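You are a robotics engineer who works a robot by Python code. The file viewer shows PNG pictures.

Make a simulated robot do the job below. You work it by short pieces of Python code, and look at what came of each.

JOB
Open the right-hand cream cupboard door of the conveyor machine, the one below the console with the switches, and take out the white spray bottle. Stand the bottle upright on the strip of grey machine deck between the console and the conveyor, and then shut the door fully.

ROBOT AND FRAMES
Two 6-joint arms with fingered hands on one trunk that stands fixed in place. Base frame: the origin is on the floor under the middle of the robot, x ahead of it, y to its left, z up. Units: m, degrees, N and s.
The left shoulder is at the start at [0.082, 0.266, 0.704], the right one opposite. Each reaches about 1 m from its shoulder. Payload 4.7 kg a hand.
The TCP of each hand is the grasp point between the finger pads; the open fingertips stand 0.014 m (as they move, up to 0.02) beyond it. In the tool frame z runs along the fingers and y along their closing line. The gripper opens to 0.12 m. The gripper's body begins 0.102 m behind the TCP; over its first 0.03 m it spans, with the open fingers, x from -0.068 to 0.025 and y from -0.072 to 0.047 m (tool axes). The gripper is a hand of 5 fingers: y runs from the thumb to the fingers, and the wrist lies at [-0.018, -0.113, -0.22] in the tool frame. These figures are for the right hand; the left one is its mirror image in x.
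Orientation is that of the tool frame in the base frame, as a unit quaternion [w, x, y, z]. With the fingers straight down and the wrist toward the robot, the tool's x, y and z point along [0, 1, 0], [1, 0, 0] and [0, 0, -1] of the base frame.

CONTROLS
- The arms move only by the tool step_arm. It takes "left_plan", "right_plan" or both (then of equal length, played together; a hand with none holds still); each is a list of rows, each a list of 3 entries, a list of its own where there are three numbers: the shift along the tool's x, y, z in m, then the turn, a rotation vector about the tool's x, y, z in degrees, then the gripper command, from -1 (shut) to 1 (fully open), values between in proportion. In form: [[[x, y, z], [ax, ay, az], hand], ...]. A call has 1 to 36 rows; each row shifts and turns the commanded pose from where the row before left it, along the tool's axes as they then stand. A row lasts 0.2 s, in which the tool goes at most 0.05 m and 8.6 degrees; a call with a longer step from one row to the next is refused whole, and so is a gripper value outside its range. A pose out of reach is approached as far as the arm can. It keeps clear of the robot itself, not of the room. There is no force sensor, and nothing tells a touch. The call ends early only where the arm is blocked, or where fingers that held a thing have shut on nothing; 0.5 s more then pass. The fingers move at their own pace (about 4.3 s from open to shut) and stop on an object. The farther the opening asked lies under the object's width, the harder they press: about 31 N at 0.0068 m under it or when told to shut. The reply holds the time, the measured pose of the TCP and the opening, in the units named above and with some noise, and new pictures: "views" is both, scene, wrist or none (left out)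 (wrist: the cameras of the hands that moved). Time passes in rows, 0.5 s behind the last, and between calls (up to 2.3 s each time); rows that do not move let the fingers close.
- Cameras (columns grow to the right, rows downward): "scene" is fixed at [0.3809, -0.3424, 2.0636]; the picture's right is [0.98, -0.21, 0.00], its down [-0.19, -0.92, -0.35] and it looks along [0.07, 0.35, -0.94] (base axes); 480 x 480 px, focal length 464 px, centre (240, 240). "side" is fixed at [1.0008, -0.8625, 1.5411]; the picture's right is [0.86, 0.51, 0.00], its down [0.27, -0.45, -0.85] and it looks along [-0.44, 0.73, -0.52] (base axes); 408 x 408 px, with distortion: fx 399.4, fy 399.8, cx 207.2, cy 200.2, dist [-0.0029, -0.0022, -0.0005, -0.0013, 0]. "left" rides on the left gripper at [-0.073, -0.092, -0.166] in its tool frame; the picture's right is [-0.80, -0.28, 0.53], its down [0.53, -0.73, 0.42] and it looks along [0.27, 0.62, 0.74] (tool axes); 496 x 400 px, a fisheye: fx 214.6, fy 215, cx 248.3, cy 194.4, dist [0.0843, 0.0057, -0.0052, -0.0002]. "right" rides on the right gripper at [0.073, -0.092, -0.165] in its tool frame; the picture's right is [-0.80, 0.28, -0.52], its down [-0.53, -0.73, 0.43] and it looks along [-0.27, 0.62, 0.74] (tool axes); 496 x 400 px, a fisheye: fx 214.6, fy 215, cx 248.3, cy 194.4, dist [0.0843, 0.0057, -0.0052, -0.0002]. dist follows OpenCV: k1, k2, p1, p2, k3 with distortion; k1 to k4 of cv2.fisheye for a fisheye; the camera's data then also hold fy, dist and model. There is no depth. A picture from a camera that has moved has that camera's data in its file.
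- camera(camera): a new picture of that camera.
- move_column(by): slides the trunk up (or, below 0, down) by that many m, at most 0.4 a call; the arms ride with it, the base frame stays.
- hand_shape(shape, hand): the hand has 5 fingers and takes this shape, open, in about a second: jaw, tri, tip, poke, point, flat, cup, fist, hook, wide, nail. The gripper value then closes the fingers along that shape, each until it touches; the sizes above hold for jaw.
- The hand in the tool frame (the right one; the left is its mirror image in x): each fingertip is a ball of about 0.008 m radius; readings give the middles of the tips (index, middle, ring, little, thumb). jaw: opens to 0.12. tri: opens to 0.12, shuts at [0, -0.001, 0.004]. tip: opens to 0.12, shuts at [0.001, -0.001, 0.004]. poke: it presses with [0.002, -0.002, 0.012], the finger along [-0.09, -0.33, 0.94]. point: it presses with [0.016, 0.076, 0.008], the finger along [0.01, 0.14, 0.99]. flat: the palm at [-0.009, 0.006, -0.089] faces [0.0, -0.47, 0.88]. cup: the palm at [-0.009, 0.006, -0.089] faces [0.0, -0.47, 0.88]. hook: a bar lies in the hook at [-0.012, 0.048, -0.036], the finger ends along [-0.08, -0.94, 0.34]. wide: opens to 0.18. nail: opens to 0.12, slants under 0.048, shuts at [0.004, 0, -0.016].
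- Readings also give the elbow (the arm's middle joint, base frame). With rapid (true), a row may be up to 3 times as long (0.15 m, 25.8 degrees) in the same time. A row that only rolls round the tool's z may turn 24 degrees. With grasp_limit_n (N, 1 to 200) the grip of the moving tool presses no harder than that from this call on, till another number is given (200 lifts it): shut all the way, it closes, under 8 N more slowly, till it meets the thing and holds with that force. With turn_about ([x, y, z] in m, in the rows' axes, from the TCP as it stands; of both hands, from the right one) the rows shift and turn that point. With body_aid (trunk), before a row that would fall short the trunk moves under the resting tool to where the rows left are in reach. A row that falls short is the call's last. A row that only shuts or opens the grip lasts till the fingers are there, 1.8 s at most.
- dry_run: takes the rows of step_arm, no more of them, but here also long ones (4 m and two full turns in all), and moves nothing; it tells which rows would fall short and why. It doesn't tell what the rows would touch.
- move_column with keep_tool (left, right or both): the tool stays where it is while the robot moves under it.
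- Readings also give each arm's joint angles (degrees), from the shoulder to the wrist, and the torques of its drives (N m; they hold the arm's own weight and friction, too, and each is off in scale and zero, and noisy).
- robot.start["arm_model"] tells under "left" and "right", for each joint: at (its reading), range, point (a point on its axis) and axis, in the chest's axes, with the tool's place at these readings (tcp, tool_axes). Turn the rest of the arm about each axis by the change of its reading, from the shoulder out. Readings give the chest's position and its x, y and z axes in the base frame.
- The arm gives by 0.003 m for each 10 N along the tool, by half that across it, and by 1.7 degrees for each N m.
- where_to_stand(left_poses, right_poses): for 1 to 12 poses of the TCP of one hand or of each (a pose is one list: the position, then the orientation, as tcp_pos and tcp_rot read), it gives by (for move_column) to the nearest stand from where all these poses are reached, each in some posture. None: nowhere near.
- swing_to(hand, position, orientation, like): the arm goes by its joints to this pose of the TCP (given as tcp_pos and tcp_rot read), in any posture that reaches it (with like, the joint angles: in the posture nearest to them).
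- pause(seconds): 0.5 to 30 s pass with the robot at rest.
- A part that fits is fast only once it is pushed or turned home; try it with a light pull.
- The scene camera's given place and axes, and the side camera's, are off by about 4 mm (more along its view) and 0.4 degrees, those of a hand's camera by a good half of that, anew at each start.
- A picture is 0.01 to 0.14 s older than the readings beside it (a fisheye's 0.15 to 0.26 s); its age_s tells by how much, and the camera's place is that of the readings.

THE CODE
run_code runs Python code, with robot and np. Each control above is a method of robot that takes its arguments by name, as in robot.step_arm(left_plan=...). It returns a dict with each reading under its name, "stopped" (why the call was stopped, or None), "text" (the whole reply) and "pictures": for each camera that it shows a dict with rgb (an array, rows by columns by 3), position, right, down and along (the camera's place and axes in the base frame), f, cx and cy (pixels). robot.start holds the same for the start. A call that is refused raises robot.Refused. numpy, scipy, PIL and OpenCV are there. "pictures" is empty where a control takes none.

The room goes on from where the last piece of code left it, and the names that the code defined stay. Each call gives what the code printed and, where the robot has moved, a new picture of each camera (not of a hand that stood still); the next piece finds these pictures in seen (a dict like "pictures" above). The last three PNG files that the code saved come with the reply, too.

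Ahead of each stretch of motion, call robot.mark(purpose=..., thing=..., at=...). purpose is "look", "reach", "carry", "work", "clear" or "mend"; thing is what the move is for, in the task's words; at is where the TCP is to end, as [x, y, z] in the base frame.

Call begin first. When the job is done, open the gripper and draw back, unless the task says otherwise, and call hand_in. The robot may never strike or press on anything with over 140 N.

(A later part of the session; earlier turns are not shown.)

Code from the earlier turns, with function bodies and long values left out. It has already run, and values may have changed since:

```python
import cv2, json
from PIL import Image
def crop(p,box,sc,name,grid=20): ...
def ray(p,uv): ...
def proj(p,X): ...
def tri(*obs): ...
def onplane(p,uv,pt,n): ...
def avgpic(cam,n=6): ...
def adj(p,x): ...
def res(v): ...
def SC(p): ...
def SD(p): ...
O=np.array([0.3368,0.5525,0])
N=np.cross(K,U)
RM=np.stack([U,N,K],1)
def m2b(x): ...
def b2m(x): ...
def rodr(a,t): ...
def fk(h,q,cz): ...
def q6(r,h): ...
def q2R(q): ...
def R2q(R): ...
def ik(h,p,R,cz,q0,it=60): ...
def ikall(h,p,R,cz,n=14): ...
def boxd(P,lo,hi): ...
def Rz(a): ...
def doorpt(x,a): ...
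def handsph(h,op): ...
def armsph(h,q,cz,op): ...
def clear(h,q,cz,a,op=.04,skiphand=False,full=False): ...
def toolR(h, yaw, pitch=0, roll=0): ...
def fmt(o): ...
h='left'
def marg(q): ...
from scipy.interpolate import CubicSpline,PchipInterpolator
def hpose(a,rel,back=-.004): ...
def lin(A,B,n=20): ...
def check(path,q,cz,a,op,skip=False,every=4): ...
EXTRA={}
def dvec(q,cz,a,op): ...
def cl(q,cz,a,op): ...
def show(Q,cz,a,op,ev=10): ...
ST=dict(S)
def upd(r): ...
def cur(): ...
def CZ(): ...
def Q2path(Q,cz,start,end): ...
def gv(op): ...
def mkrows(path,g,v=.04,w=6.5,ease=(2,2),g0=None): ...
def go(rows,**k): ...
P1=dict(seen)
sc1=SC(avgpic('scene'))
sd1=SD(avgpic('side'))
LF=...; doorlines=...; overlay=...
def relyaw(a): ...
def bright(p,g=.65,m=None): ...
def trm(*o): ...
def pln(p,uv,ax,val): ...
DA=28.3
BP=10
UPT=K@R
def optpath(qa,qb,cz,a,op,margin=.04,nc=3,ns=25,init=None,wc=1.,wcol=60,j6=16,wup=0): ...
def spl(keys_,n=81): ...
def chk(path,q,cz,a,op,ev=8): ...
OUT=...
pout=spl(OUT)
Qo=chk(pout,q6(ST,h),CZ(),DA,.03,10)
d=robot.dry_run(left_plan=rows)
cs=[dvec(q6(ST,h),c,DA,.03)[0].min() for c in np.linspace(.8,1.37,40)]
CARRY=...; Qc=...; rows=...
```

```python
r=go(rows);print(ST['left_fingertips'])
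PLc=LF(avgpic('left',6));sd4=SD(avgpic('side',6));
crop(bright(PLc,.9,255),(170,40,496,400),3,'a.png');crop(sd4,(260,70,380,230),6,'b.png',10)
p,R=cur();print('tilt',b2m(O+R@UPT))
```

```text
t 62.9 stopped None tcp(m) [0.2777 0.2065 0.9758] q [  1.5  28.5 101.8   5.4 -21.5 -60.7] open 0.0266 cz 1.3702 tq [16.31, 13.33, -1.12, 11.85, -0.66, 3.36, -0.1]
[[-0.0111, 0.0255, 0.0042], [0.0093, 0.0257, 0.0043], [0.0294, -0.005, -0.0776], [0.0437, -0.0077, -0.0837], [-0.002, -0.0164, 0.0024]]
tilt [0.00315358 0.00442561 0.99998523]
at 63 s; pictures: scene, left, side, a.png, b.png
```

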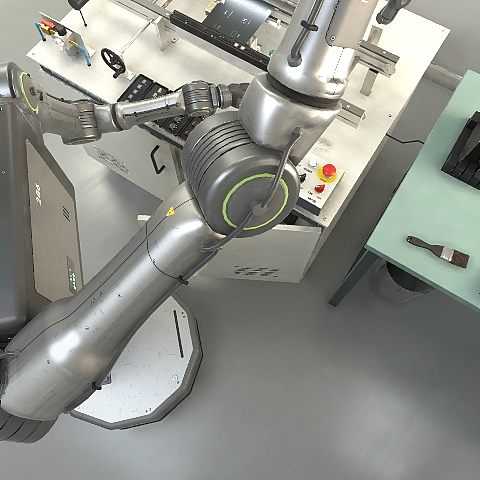

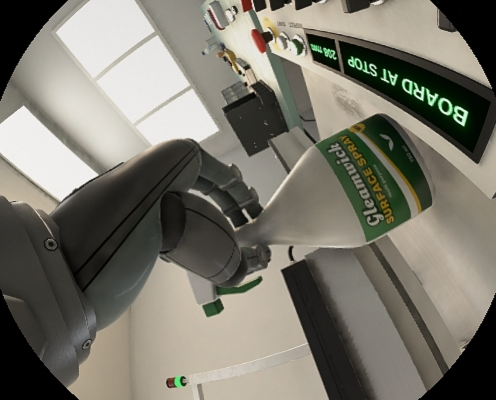

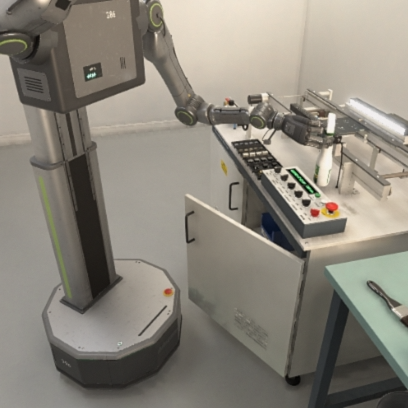

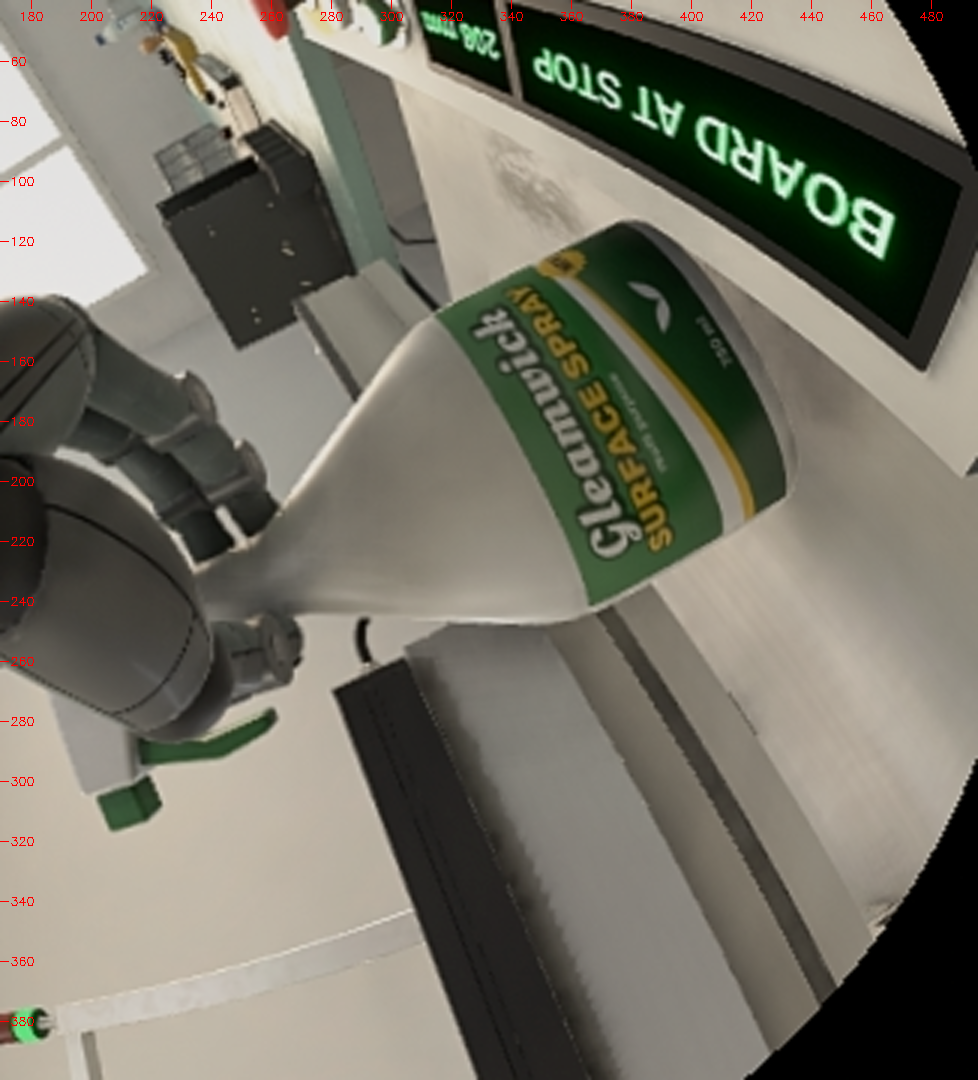

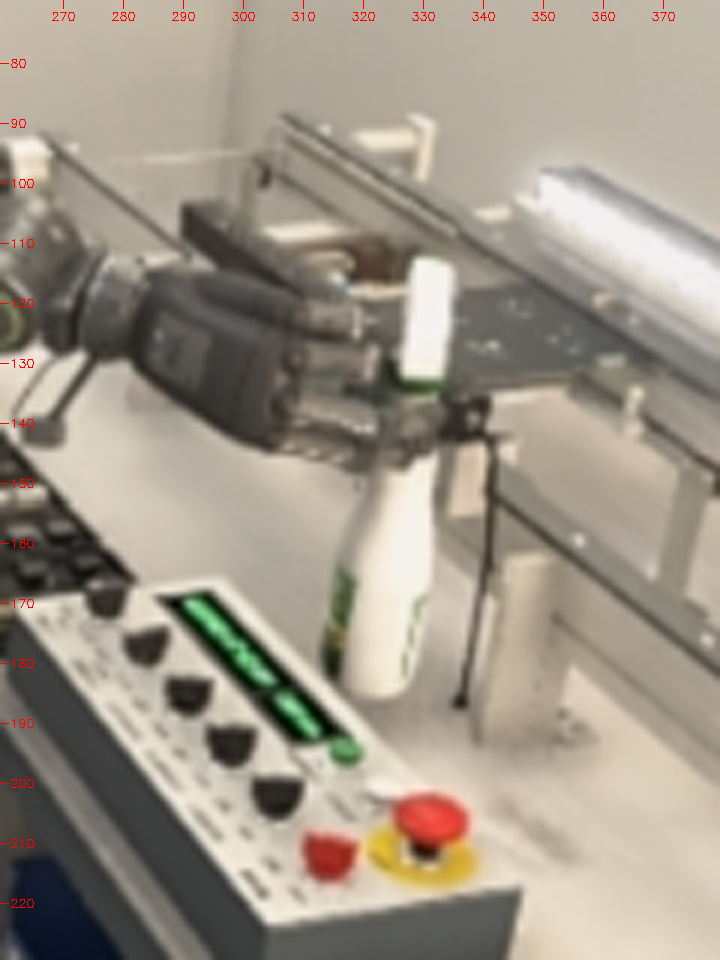

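```python
print('console bl',trm((PLc,(492,198)),(sd4,(296,165.5)),(sc1,(240,115))))
RP=toolR(h,-5,10,180)
r=go(mkrows(lin(cur(),(m2b([.278,.21,.946]),RP)),-1,v=.008,ease=(1,3)))
for i in range(4):
    if ST['left_joint torques'][5]<2.1:break
    r=go([[(np.array([0,0,-.0025])@cur()[1]).tolist(),[0,0,0],-1]])
PLd=LF(avgpic('left',6));sd5=SD(avgpic('side',6));
crop(bright(PLd,.9,255),(170,40,496,400),3,'a.png');crop(sd5,(260,70,380,230),6,'b.png',10);print(ST['left_fingertips'])
```

```text
console bl (array([0.187, 0.15 , 0.828]), [[-2.8, 1.8], [-0.1, 0.3], [-0.4, 0.0]])
t 64.6 stopped None tcp(m) [0.2787 0.21   0.9458] q [  1.7  26.6  97.1   4.4 -17.2 -61.6] open 0.0253 cz 1.3702 tq [16.55, 13.04, -1.48, 12.05, -0.45, 3.41, -0.18]
t 65.2 stopped None tcp(m) [0.2788 0.2108 0.9426] q [  1.7  26.4  96.8   4.4 -16.9 -61.8] open 0.0256 cz 1.3702 tq [16.51, 12.3, -1.53, 11.63, -0.55, 3.57, -0.18]
t 65.6 stopped None tcp(m) [0.2793 0.2103 0.9414] q [  1.7  26.2  96.4   4.3 -16.5 -62. ] open 0.0256 cz 1.3702 tq [16.42, 11.69, -1.37, 10.85, -0.47, 3.1, -0.07]
t 66.3 stopped None tcp(m) [0.2778 0.2099 0.9402] q [  1.6  26.2  96.1   4.3 -16.  -61.9] open 0.0256 cz 1.3698 tq [13.94, 10.51, -1.14, 8.66, -0.09, 2.2, 0.0]
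t 66.9 stopped None tcp(m) [0.2785 0.2103 0.9392] q [  1.6  26.1  95.7   4.2 -15.4 -61.9] open 0.0257 cz 1.3707 tq [11.09, 9.33, -1.4, 6.1, 0.25, 0.98, 0.1]
[[-0.0111, 0.0255, 0.0042], [0.0097, 0.0248, 0.0043], [0.0294, -0.005, -0.0776], [0.0437, -0.0077, -0.0837], [-0.0005, -0.0157, 0.003]]
at 67 s; pictures: scene, left, side, a.png, b.png
```

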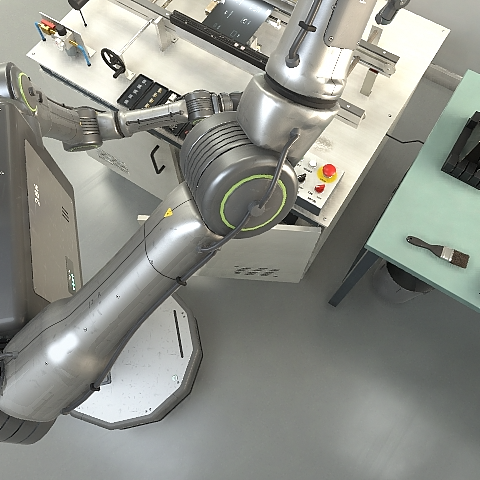

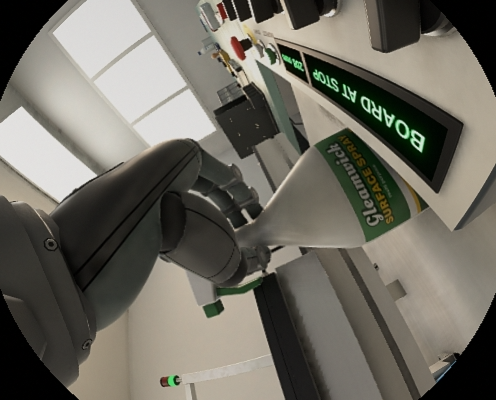

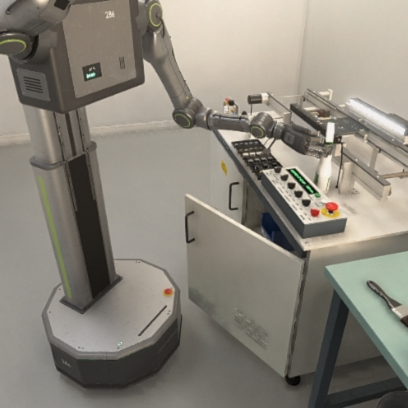

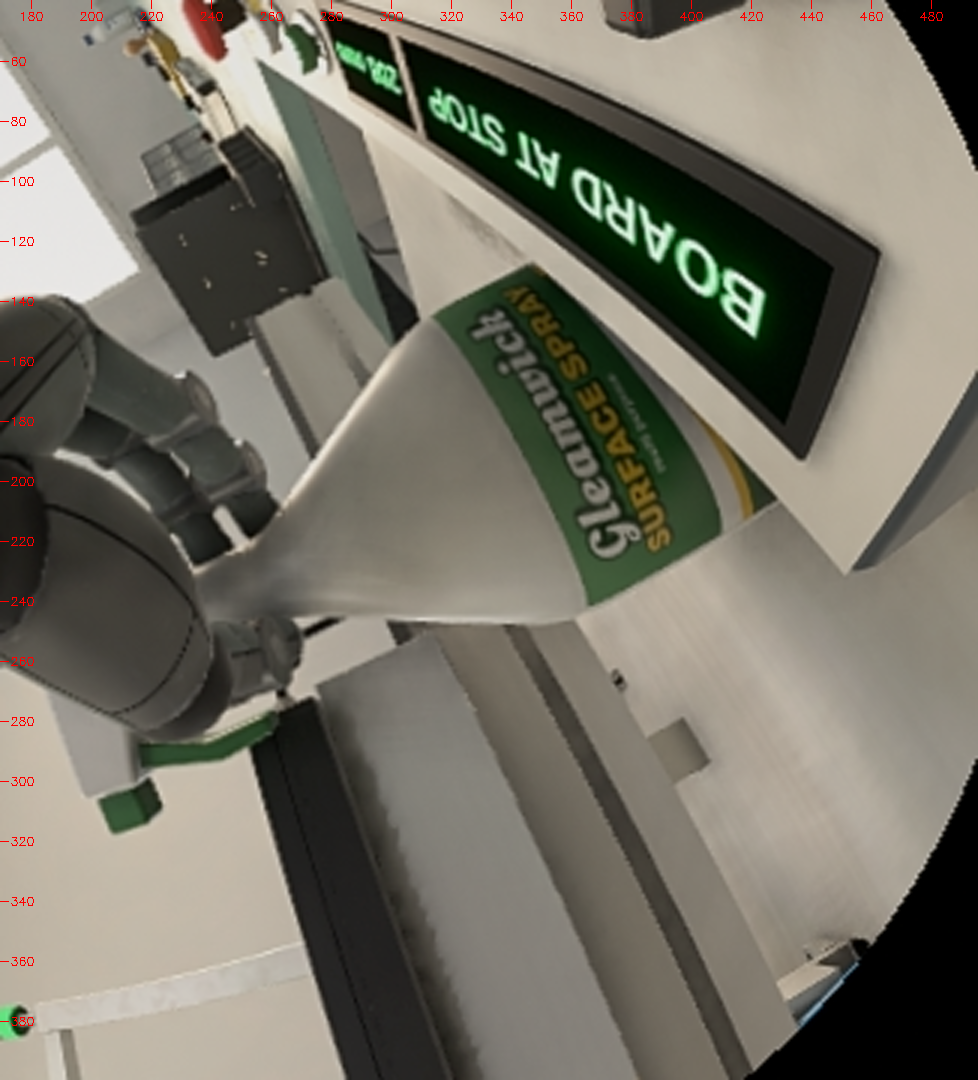

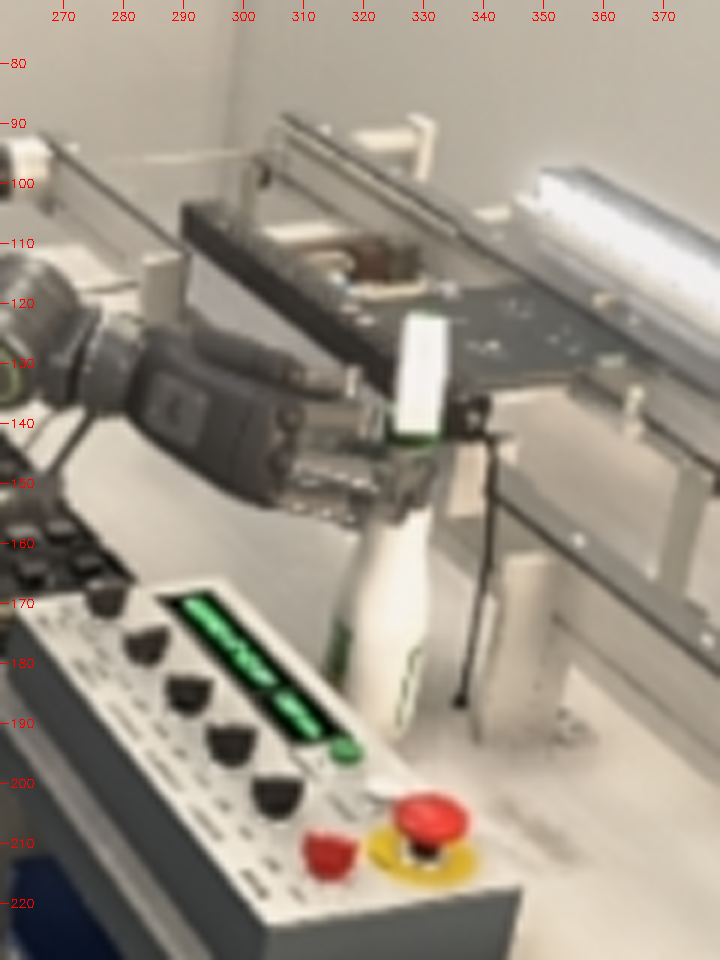

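```python
HELD=None
def hp(a,rel,pit,z,fw=-.002):
    zh=RM@Rz(a+rel)@np.array([0,1.,0]);return m2b(doorpt([.0605,-.042,z],a))+zh*fw,toolR(h,a+rel,pit,180)
def cl2(q,cz,a,op):
    D,ks,nm=dvec(q,cz,a,op);D=D[:,nm!='hand'];i,j=np.unravel_index(D.argmin(),D.shape);return f'{D[i,j]:.3f} {ks[i]}/{nm[nm!="hand"][j]}'
for cz_ in(1.1,1.2,1.3,1.37):
  for pit in(40,50):
    s=''
    for a,rel in((28.3,-54),(14,-36),(0,-15)):
        qs_=[q for q in ikall(h,*hp(a,rel,pit,.575),cz_,12) if q[4]<0]
        s+=' | '+' '.join(str(q.round().astype(int).tolist()).replace(' ','')+cl2(q,cz_,a,.03) for q in qs_)
    print(cz_,pit,s)
```

```text
1.1 40  | [-54,-1,131,61,-44,-133]0.020 column/el | [-46,24,127,62,-28,-110]0.095 column/sh | [-37,39,118,55,-19,-87]0.088 lhandle/wr
1.1 50  | [-50,2,136,49,-53,-112]0.034 trunk/up | [-43,29,130,53,-37,-90]0.094 door/wr | [-35,44,119,55,-28,-74]0.068 deck/wr
1.2 40  | [-49,-1,113,74,-37,-151]0.014 column/el | [-41,18,109,83,-27,-140]0.086 trunk/up | [-32,29,101,86,-19,-128]0.092 lhandle/wr
1.2 50  | [-46,0,117,58,-44,-128]0.027 column/el | [-39,21,112,66,-34,-114]0.096 column/sh | [-30,33,103,71,-27,-104]0.076 deck/wr
1.3 40  |  | [-34,14,87,106,-28,-170]0.079 trunk/up | [-25,23,79,116,-23,-167]0.098 column/sh
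1.3 50  | [-40,1,97,72,-36,-146]0.036 trunk/up | [-33,16,92,84,-31,-140]0.086 trunk/up | [-24,26,83,92,-27,-135]0.080 deck/wr
1.37 40  |  |  | 
1.37 50  | [-34,2,80,88,-32,-165]0.042 trunk/up | [-27,14,75,100,-31,-162]0.083 trunk/up | [-18,22,64,111,-29,-160]0.072 deck/wr
at 67 s; pictures: none, as the robot has not moved
```

```python
p,R=cur();zh=RM@Rz(-5)@np.array([0,1.,0])
BOT=b2m(p+.005*R[:,1]);print('bottle',BOT)
EXTRA['bottle']=([BOT[0]-.055,BOT[1]-.04,.77],[BOT[0]+.055,BOT[1]+.04,1.025])
p1=p+.004*R[:,1]+[0,0,.001]
RET=(p1-.10*zh+[0,0,.02],toolR(h,-5,18,180))
path=lin((p1,R),(p1-.035*zh,R),8)+lin((p1-.035*zh,R),RET,8)[1:]
Qr=chk(path,q6(ST,h),CZ(),DA,.045,3)
robot.mark(purpose='clear',thing='white spray bottle',at=RET[0].tolist())
g=gv(.042)
rows=[[[0,0,0],[0,0,0],g],[((p1-p)@R).tolist(),[0,0,0],g],[[0,0,0],[0,0,0],g]]+mkrows(path,g,v=.018,w=3,ease=(3,2))
r=go(rows);print(ST['left_fingertips'])
PLe=LF(avgpic('left',4));sd6=SD(avgpic('side',6));
crop(bright(PLe,.9,255),(170,40,496,400),3,'a.png');crop(sd6,(260,70,380,230),6,'b.png',10)
```

```text
bottle [0.2834459  0.20986314 0.93921761]
True [0.282 0.21  0.94 ] [  2.  26.  95.   5. -15. -63.] -0.035 bottle/hand tilt 0.2
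True [0.281 0.195 0.94 ] [  1.  25.  97.   3. -16. -62.] -0.036 bottle/hand tilt 0.2
True [0.28 0.18 0.94] [ -1.  24.  99.   2. -17. -62.] -0.026 bottle/hand tilt 0.2
True [0.278 0.157 0.946] [ -2.  23. 104.   3. -22. -62.] -0.002 bottle/hand tilt 2.4
True [0.275 0.129 0.954] [ -4.  22. 111.   5. -29. -63.] 0.026 bottle/hand tilt 5.9
t 71.3 stopped None tcp(m) [0.2731 0.1118 0.9574] q [ -5.6  21.3 115.4   5.5 -34.  -62.5] open 0.0428 cz 1.3699 tq [9.21, 6.83, -1.23, 8.12, -0.12, 1.92, 0.07]
[[-0.0112, 0.0298, 0.0053], [0.0101, 0.0303, 0.006], [0.0295, -0.0074, -0.0658], [0.0431, -0.0108, -0.0745], [0.0001, -0.0307, 0.0028]]
at 71 s; pictures: scene, left, side, a.png, b.png
```

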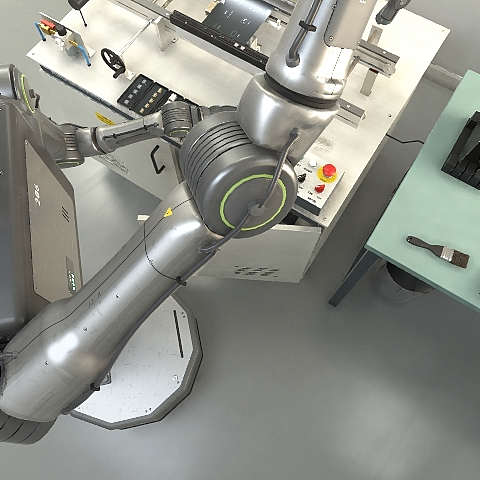

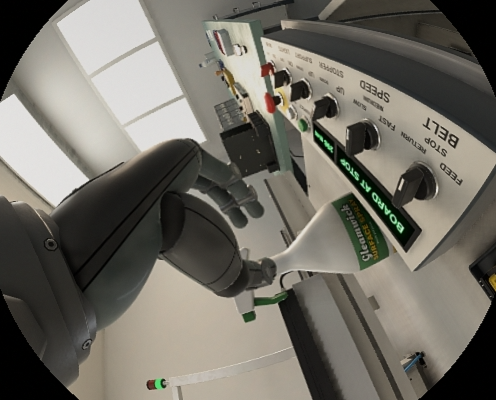

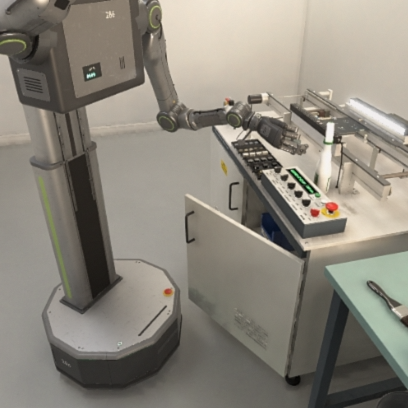

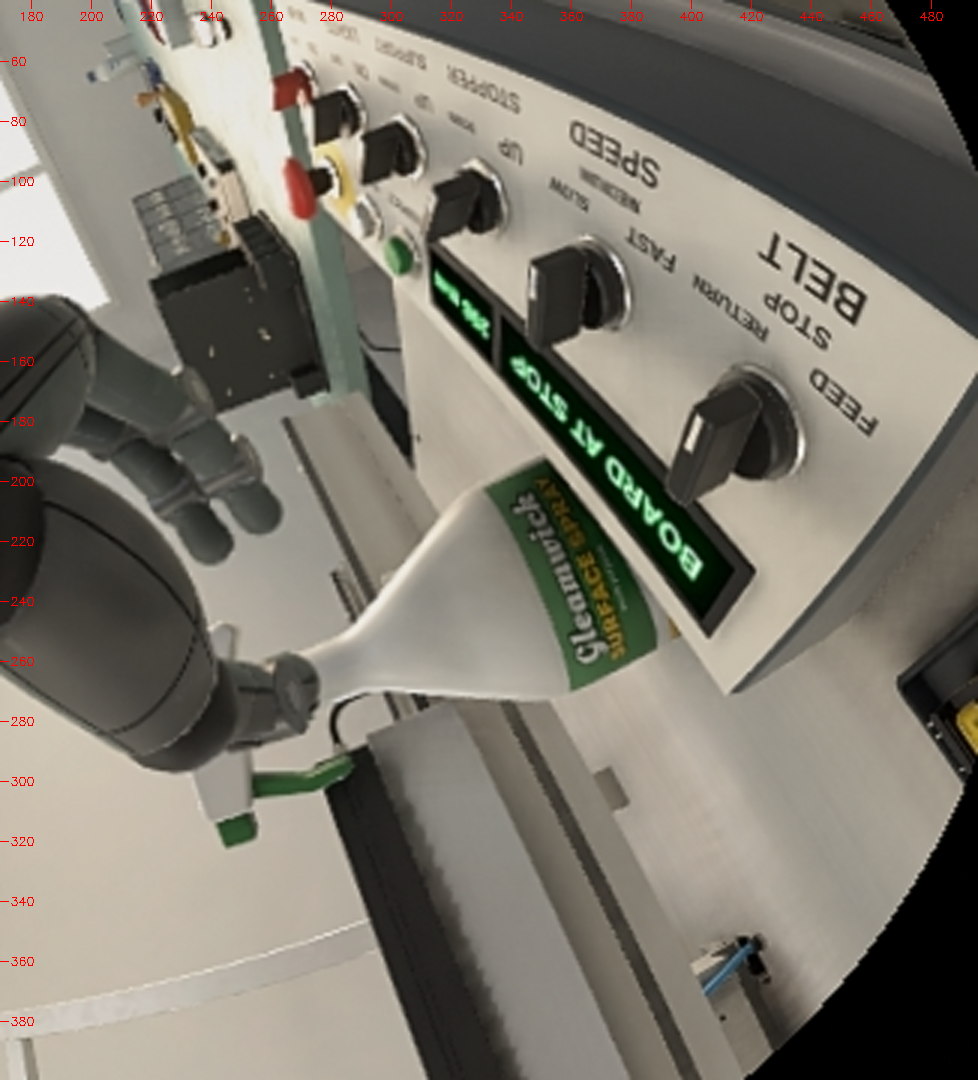

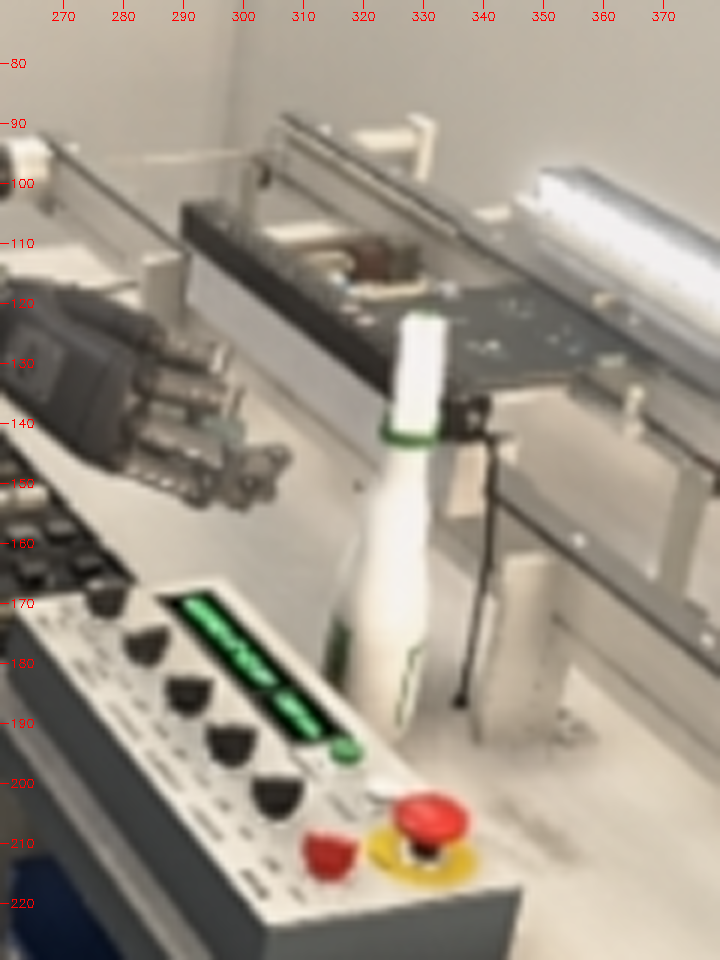

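```python
CP=53;HZ=.57
GH=hp(DA,-54,CP,HZ,-.002);zh=RM@Rz(DA-54)@np.array([0,1.,0])
PH=(GH[0]-.055*zh-.006*RM@Rz(DA)@np.array([0,1.,0])+[0,0,.04],toolR(h,DA-54,CP+2,180))
qH,ok=ik(h,*GH,CZ(),[-34,2,80,88,-32,-165]);qPH,ok2=ik(h,*PH,CZ(),qH);print(qH,ok,qPH,ok2,cl(qPH,CZ(),DA,.04))
Q5=optpath(q6(ST,h),qPH,CZ(),DA,.06,.04,init=[[-25,25,135,20,-50,-70],[-45,5,130,50,-60,-120],[-45,0,110,60,-50,-140]],ns=29)
show(Q5,CZ(),DA,.05,5)
chk(lin(PH,GH,6),qPH,CZ(),DA,.04,1)
def relc(a):return -18-36*a/DA
As=np.linspace(DA,0,30);pclose=[hp(a,relc(a),CP,HZ) for a in As];chk(pclose,qH,CZ(),As,.02,7)
rows=mkrows(Q2path(Q5,CZ(),cur(),PH),gv(.042),v=.035,w=5,ease=(3,3))
print(len(rows),robot.dry_run(left_plan=rows+mkrows(lin(PH,GH),0,ease=(0,0))+mkrows(pclose,0,v=.08,ease=(0,0)))['text'])
overlay(sd6,doorlines(DA),'a.png',4,(120,140,340,400))
```

```text
[ -32.81296649    1.94166312   80.63614022   82.47961963  -33.18926867
 -157.3114883 ] True [ -42.01013955   -1.25550707   91.57802978   74.31358199  -36.70459671
 -151.2548525 ] True 0.020 column/el
[0.271 0.107 0.96 ] [ -6.  21. 115.   6. -34. -62.] 0.047 bottle/hand
[0.264 0.078 0.949] [ -9.  20. 118.  10. -34. -67.] 0.072 console/hand
[0.258 0.048 0.938] [-12.  19. 120.  14. -35. -71.] 0.061 console/hand
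[0.253 0.018 0.926] [-15.  17. 122.  18. -35. -75.] 0.049 console/hand
[ 0.248 -0.011  0.914] [-18.  15. 124.  22. -36. -79.] 0.042 console/hand
[ 0.243 -0.039  0.901] [-21.  14. 125.  26. -37. -83.] 0.041 console/hand
[ 0.238 -0.067  0.887] [-24.  12. 126.  30. -38. -87.] 0.055 console/hand
[ 0.232 -0.096  0.872] [-26.  10. 126.  35. -39. -91.] 0.071 trunk/up
[ 0.227 -0.124  0.856] [-29.   9. 126.  39. -41. -95.] 0.065 trunk/up
[ 0.22  -0.153  0.839] [-31.   7. 125.  44. -42. -98.] 0.060 trunk/up
[ 0.214 -0.181  0.822] [ -34.    6.  124.   48.  -43. -102.] 0.056 trunk/up
[ 0.206 -0.21   0.805] [ -36.    5.  123.   53.  -45. -105.] 0.052 trunk/up
[ 0.198 -0.237  0.789] [ -38.    5.  121.   58.  -46. -109.] 0.049 trunk/up
[ 0.188 -0.262  0.772] [ -40.    4.  119.   62.  -47. -113.] 0.046 trunk/up
[ 0.178 -0.286  0.755] [ -41.    4.  116.   67.  -48. -117.] 0.044 trunk/up
[ 0.167 -0.305  0.737] [ -43.    3.  113.   70.  -48. -121.] 0.042 trunk/up
[ 0.156 -0.321  0.717] [ -43.    3.  109.   73.  -48. -126.] 0.041 trunk/up
[ 0.145 -0.333  0.694] [ -44.    2.  105.   75.  -47. -131.] 0.039 trunk/up
[ 0.134 -0.341  0.669] [ -44.    2.  101.   77.  -45. -137.] 0.036 trunk/up
[ 0.125 -0.344  0.64 ] [ -43.    0.   96.   76.  -41. -143.] 0.031 column/el
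[ 0.12  -0.344  0.61 ] [ -42.   -1.   92.   74.  -37. -151.] 0.020 column/el
True [ 0.12  -0.344  0.61 ] [ -42.   -1.   92.   74.  -37. -151.] 0.020 column/el tilt 45.2
True [ 0.124 -0.333  0.602] [ -40.   -1.   90.   76.  -36. -152.] 0.020 handle/hand tilt 44.8
True [ 0.128 -0.322  0.594] [ -38.    0.   87.   77.  -35. -153.] 0.014 handle/hand tilt 44.4
True [ 0.132 -0.311  0.586] [ -37.    1.   85.   79.  -34. -154.] 0.013 handle/hand tilt 44.0
True [ 0.136 -0.3    0.578] [ -35.    1.   83.   80.  -34. -156.] 0.009 handle/hand tilt 43.6
True [ 0.141 -0.289  0.57 ] [ -33.    2.   81.   82.  -33. -157.] 0.000 handle/hand tilt 43.2
True [ 0.141 -0.289  0.57 ] [ -33.    2.   81.   82.  -33. -157.] -0.006 handle/hand tilt 43.2
True [ 0.11  -0.234  0.57 ] [ -30.    8.   79.   88.  -32. -156.] -0.004 handle/hand tilt 43.2
True [ 0.086 -0.176  0.57 ] [ -27.   14.   75.   95.  -32. -155.] -0.002 handle/hand tilt 43.2
True [ 0.07  -0.115  0.57 ] [ -22.   19.   70.  101.  -32. -155.] -0.001 handle/hand tilt 43.2
True [ 0.061 -0.053  0.57 ] [ -17.   23.   64.  106.  -33. -156.] 0.001 handle/hand tilt 43.2
22 every row is in reach
left fingertips at the last pose, as now bent (base frame): [[0.358, 0.449, 0.558], [0.373, 0.456, 0.57], [0.331, 0.477, 0.638], [0.336, 0.482, 0.653], [0.337, 0.506, 0.566]]
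at 71 s; pictures: scene, side, a.png
```

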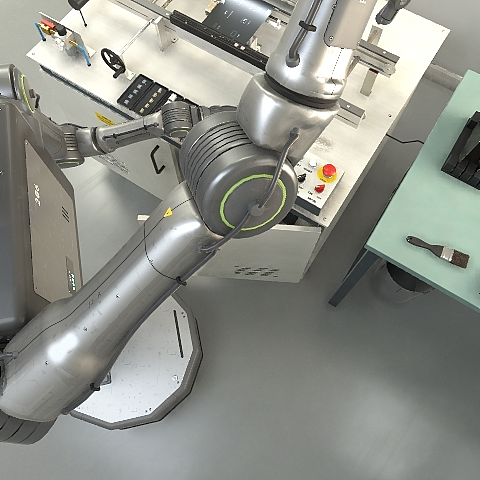

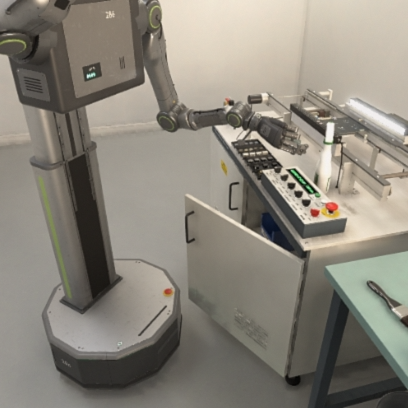

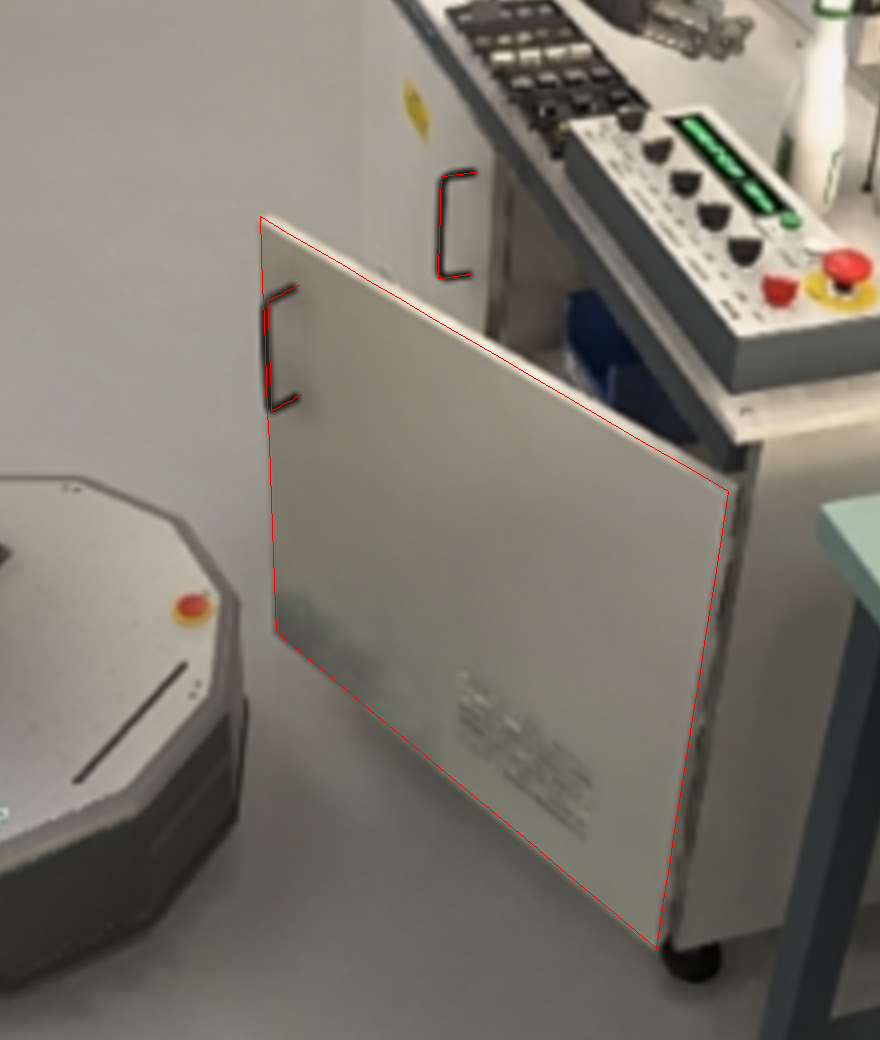

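```python
PH=(GH[0]-.045*zh-.004*RM@Rz(DA)@np.array([0,1.,0])+[0,0,.03],toolR(h,DA-54,CP+2,180))
qPH,ok2=ik(h,*PH,CZ(),qH)
Q5=optpath(q6(ST,h),qPH,CZ(),DA,.06,.045,init=[[-25,25,135,20,-50,-70],[-45,5,130,50,-60,-120],[-45,0,110,60,-50,-140]],ns=29)
dm=min(dvec(q,CZ(),DA,.12-.08*min(1,i/70))[0].min() for i,q in enumerate(Q5));print(dm,cl(qPH,CZ(),DA,.04))
assert dm>.018
robot.mark(purpose='reach',thing='handle of the right-hand cupboard door',at=GH[0].tolist())
r=upd(robot.hand_shape(shape='jaw',hand='left'))
rows=mkrows(Q2path(Q5,CZ(),cur(),PH),gv(.036),v=.033,w=5,ease=(3,3))
assert robot.dry_run(left_plan=rows)['text'].startswith('every row')
r=go(rows)
pl=LF(avgpic('left',3));overlay(pl,doorlines(DA),'a.png')
```

```text
0.019785144597312218 0.020 handle/hand
t 72.2 stopped None tcp(m) [0.2732 0.1119 0.9572] q [ -5.5  21.3 115.3   5.5 -34.1 -62.5] open 0.1129 cz 1.3699 tq [8.75, 6.95, -1.41, 8.72, -0.04, 1.96, 0.11]
t 78.4 stopped None tcp(m) [ 0.1255 -0.333   0.5991] q [ -40.    -0.6   89.    76.2  -36.  -152.6] open 0.0367 cz 1.3713 tq [-8.62, -0.04, -1.33, 5.43, 1.05, -0.39, 0.09]
at 78 s; pictures: scene, left, side, a.png
```

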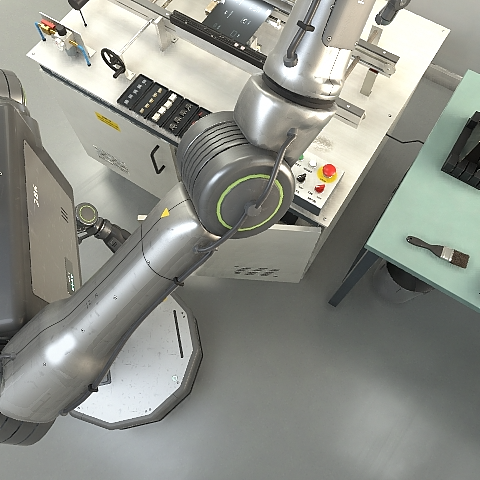

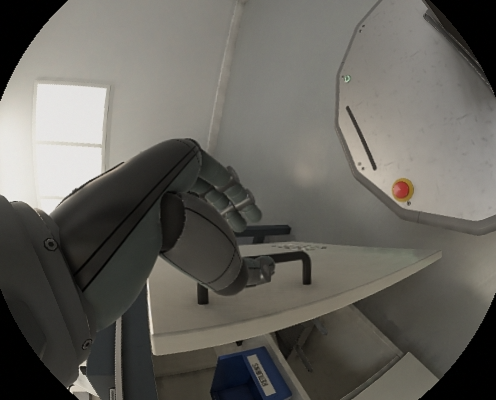

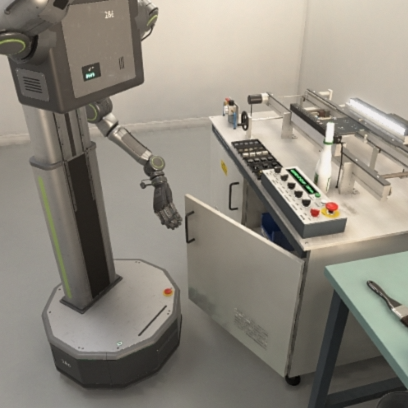

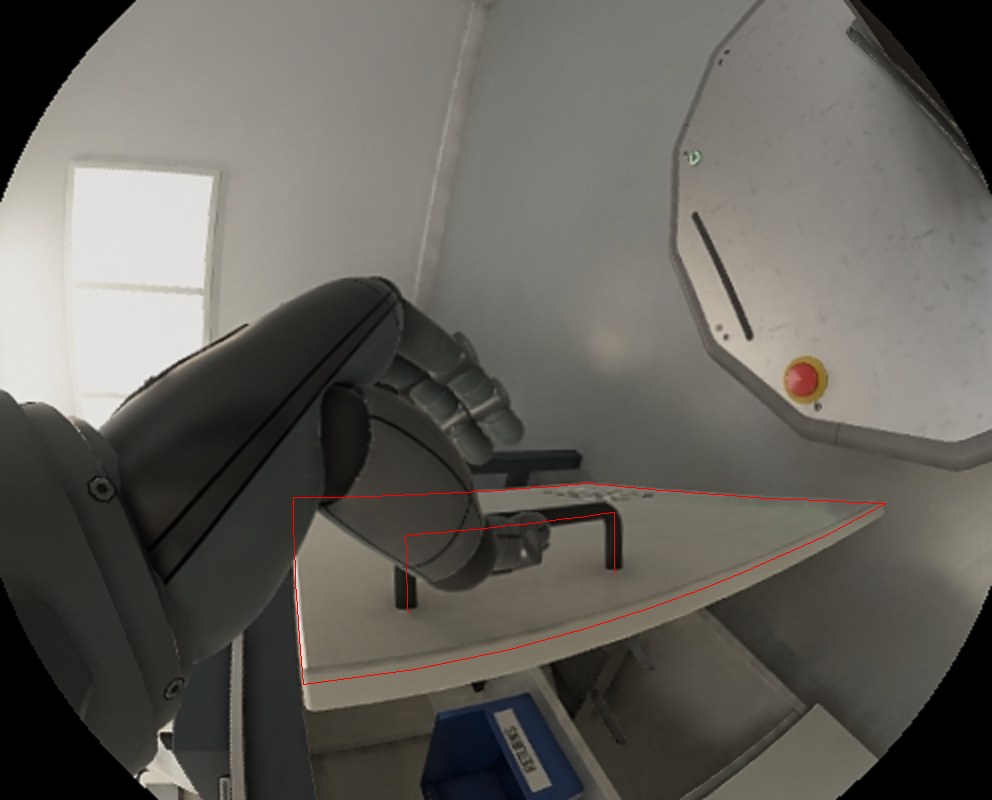

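```python
DA=28.6;GH=hp(DA,-54,CP,HZ,-.001)
r=go(mkrows(lin(cur(),GH),gv(.036),v=.02,ease=(1,2))+[[[0,0,0],[0,0,0],-1]]);print(ST['left_fingertips'])
robot.mark(purpose='work',thing='right-hand cupboard door',at=hp(0,-18,CP,HZ)[0].tolist())
pclose=[cur()]+[hp(a,relc(a),CP,HZ,-.001) for a in np.linspace(DA-1,3,30)]
r=go(mkrows(pclose,-1,v=.02,ease=(3,4)));print(ST['left_fingertips'])
pl=LF(avgpic('left',4));overlay(pl,doorlines(3),'a.png');PLn=pl
```

```text
t 81.8 stopped None tcp(m) [ 0.1413 -0.2911  0.5702] q [ -33.2    1.6   81.    82.2  -33.1 -157.1] open 0.004 cz 1.3713 tq [-5.28, 0.57, -1.41, 5.59, 1.03, -0.39, -0.01]
[[-0.0086, 0.0098, 0.0042], [0.0132, 0.0079, 0.0057], [0.0335, 0.0036, 0.0002], [0.05, 0.0073, -0.0144], [-0.0019, -0.0109, 0.0018]]
t 85.5 stopped None tcp(m) [ 0.0617 -0.0674  0.5706] q [ -19.    21.9   66.8  103.4  -31.8 -154.1] open 0.0027 cz 1.3701 tq [0.11, 8.51, -1.52, 5.66, 1.0, -1.08, 0.08]
[[-0.0069, 0.0062, 0.0028], [0.0141, 0.0095, 0.0058], [0.0335, 0.0036, 0.0002], [0.0498, 0.0058, -0.0137], [-0.005, -0.0048, -0.0008]]
at 86 s; pictures: scene, left, side, a.png
```

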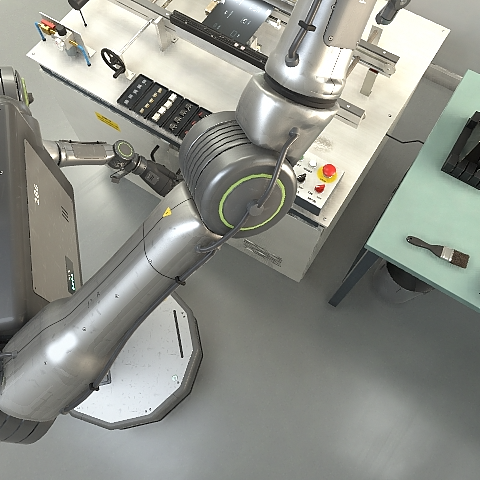

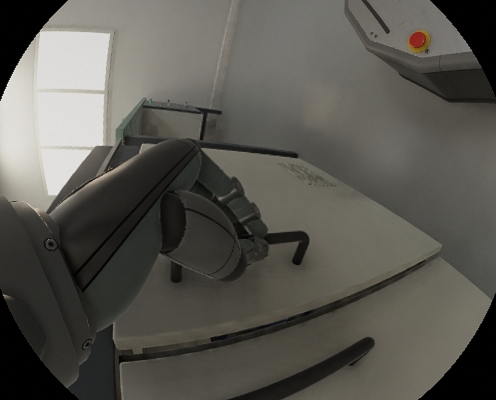

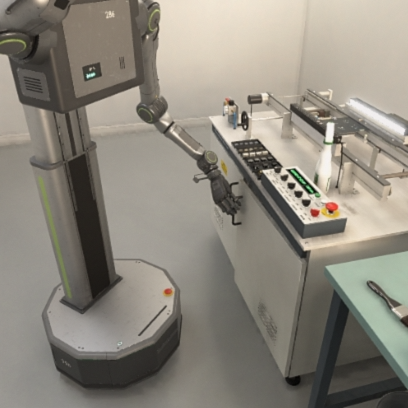

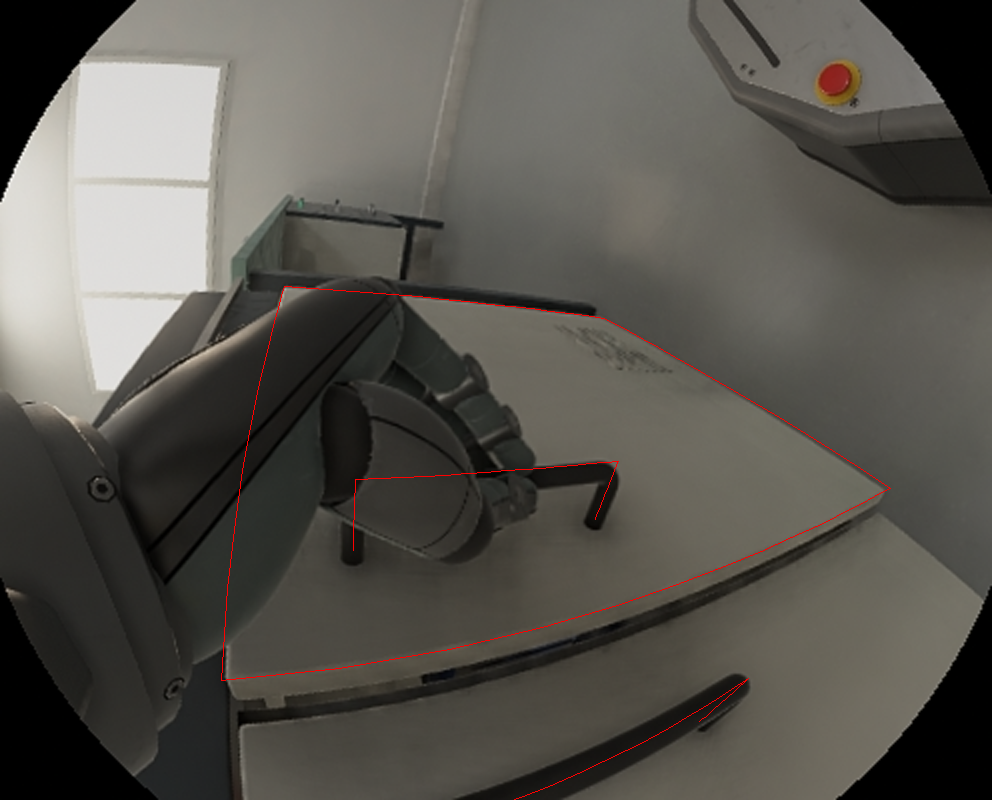

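```python
r=go(mkrows(lin(cur(),(m2b([.0603,-.039,.57]),toolR(h,-18,CP,180))),-1,v=.007,ease=(1,3)));print(ST['left_fingertips'])
pl=LF(avgpic('left',4));overlay(pl,doorlines(0),'a.png');crop(bright(pl),(80,220,470,400),3,'b.png');PLs=pl
```

```text
t 87.6 stopped None tcp(m) [ 0.0578 -0.0462  0.5701] q [ -16.8   23.4   63.5  106.7  -32.7 -155.9] open 0.0002 cz 1.3698 tq [8.04, 11.66, -1.3, 6.51, 1.32, 0.9, -0.23]
[[-0.0114, 0.0058, 0.0047], [0.0171, 0.0064, 0.0057], [0.0328, 0.0011, 0.0004], [0.0513, 0.0031, -0.0132], [-0.0061, -0.0035, 0.0009]]
at 88 s; pictures: scene, left, side, a.png, b.png
```

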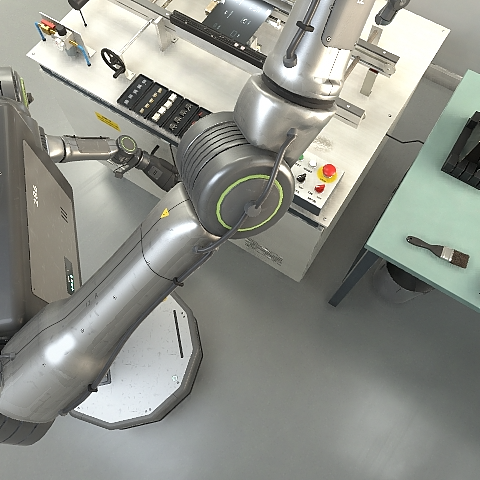

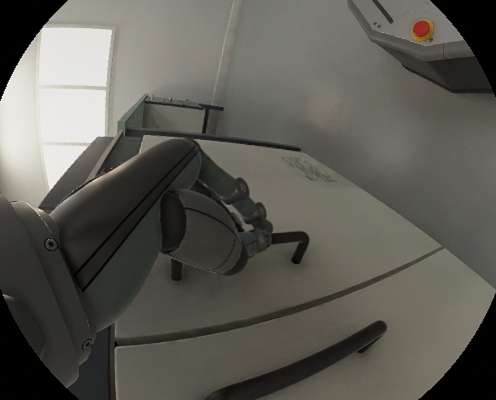

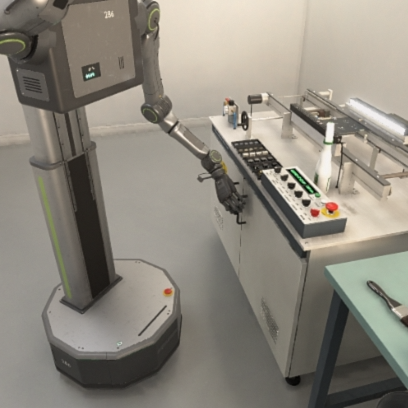

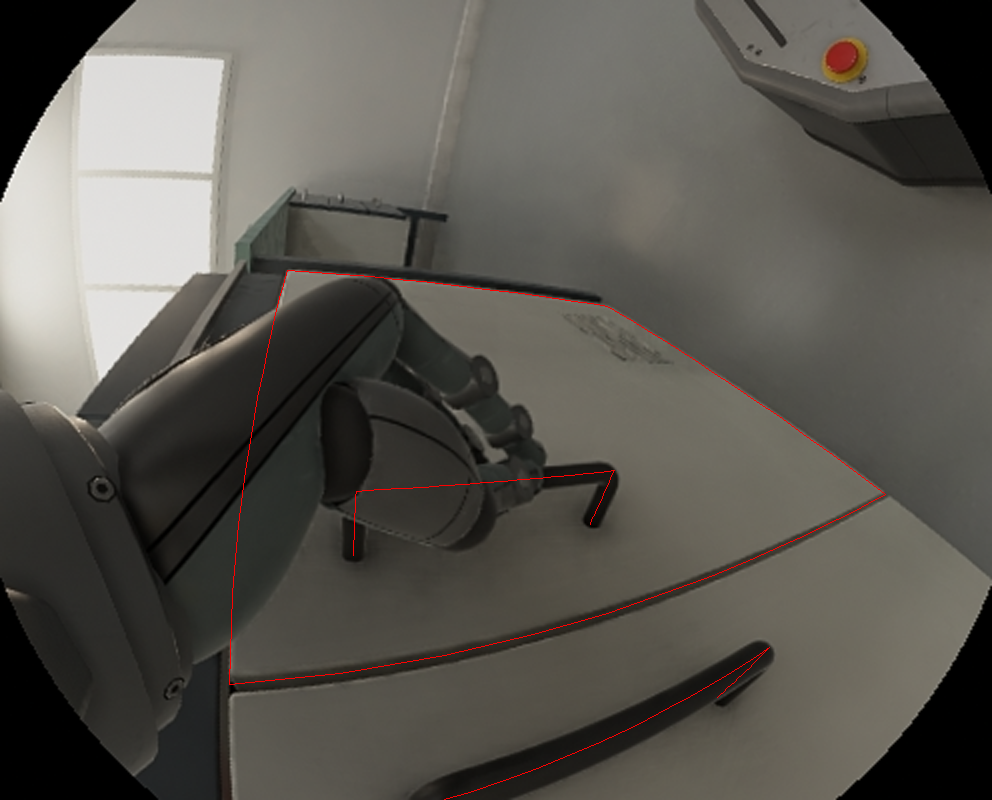

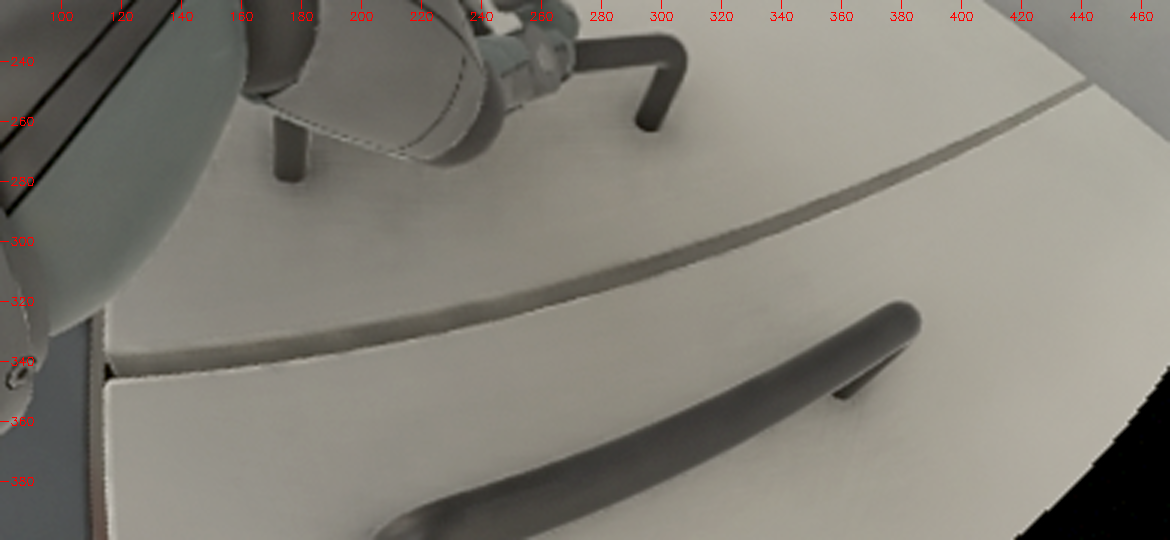

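```python
p,R=cur();zh=RM@Rz(-18)@np.array([0,1.,0])
END=(m2b([.035,-.17,.66]),toolR(h,-18,CP,180))
path=[(m2b(v),END[1]) for v in PchipInterpolator([0,.05,.15],[b2m(p),[.046,-.09,.59],[.035,-.17,.66]])(np.linspace(0,.15,20))];path[0]=(p,R)
path=[(a[0],b[1]) for a,b in zip(path,lin((p,R),END,20))]
chk(path,q6(ST,h),CZ(),0,.05,4)
robot.mark(purpose='clear',thing='right-hand cupboard door',at=END[0].tolist())
r=go([[((-.003*N)@R).tolist(),[0,0,0],gv(.04)],[[0,0,0],[0,0,0],gv(.045)]])
print(ST['left_fingertips'])
if ST['left_opening']>.035:
    path[0]=cur()
    r=go(mkrows(path,1,v=.02,ease=(3,3),g0=gv(.045)))
pl=LF(avgpic('left',4));overlay(pl,doorlines(0),'a.png')
sd7=SD(avgpic('side',8))
Image.fromarray(np.hstack([cv2.resize(x['rgb'][80:400,200:408],None,fx=3,fy=3,interpolation=cv2.INTER_CUBIC) for x in(sd1,sd7)])).save('b.png')
pr=avgpic('right',6)
Image.fromarray(np.hstack([cv2.resize(x,None,fx=4,fy=4,interpolation=cv2.INTER_CUBIC) for x in(P1['right']['rgb'][140:320,0:150],pr['rgb'][160:340,0:150])])).save('c.png')
```

```text
True [ 0.058 -0.046  0.57 ] [ -17.   23.   63.  107.  -33. -156.] 0.003 handle/hand tilt 43.1
True [ 0.05  -0.074  0.582] [ -21.   23.   69.  104.  -32. -153.] 0.017 handle/hand tilt 43.2
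True [ 0.044 -0.101  0.597] [ -25.   22.   76.  100.  -31. -149.] 0.029 handle/hand tilt 43.2
True [ 0.04  -0.127  0.616] [ -30.   21.   83.   95.  -30. -144.] 0.054 handle/hand tilt 43.2
True [ 0.036 -0.152  0.64 ] [ -34.   21.   90.   90.  -29. -139.] 0.082 handle/hand tilt 43.2
t 89.3 stopped None tcp(m) [ 0.0609 -0.0442  0.5701] q [ -16.5   23.3   63.2  107.3  -32.7 -156.6] open 0.046 cz 1.369 tq [0.86, 9.83, -1.4, 5.29, 0.83, -0.45, 0.12]
[[-0.0072, 0.0311, 0.0041], [0.0132, 0.0308, 0.0055], [0.0332, 0.0319, 0.0005], [0.0509, 0.0343, -0.014], [0.0002, -0.0321, 0.0032]]
t 92.1 stopped None tcp(m) [ 0.0356 -0.1694  0.6598] q [ -37.3   20.3   95.3   85.7  -29.2 -134.5] open 0.1177 cz 1.3696 tq [-8.02, 6.46, -1.28, 6.22, 0.98, 0.0, 0.08]
at 92 s; pictures: scene, left, side, a.png, b.png, c.png
```

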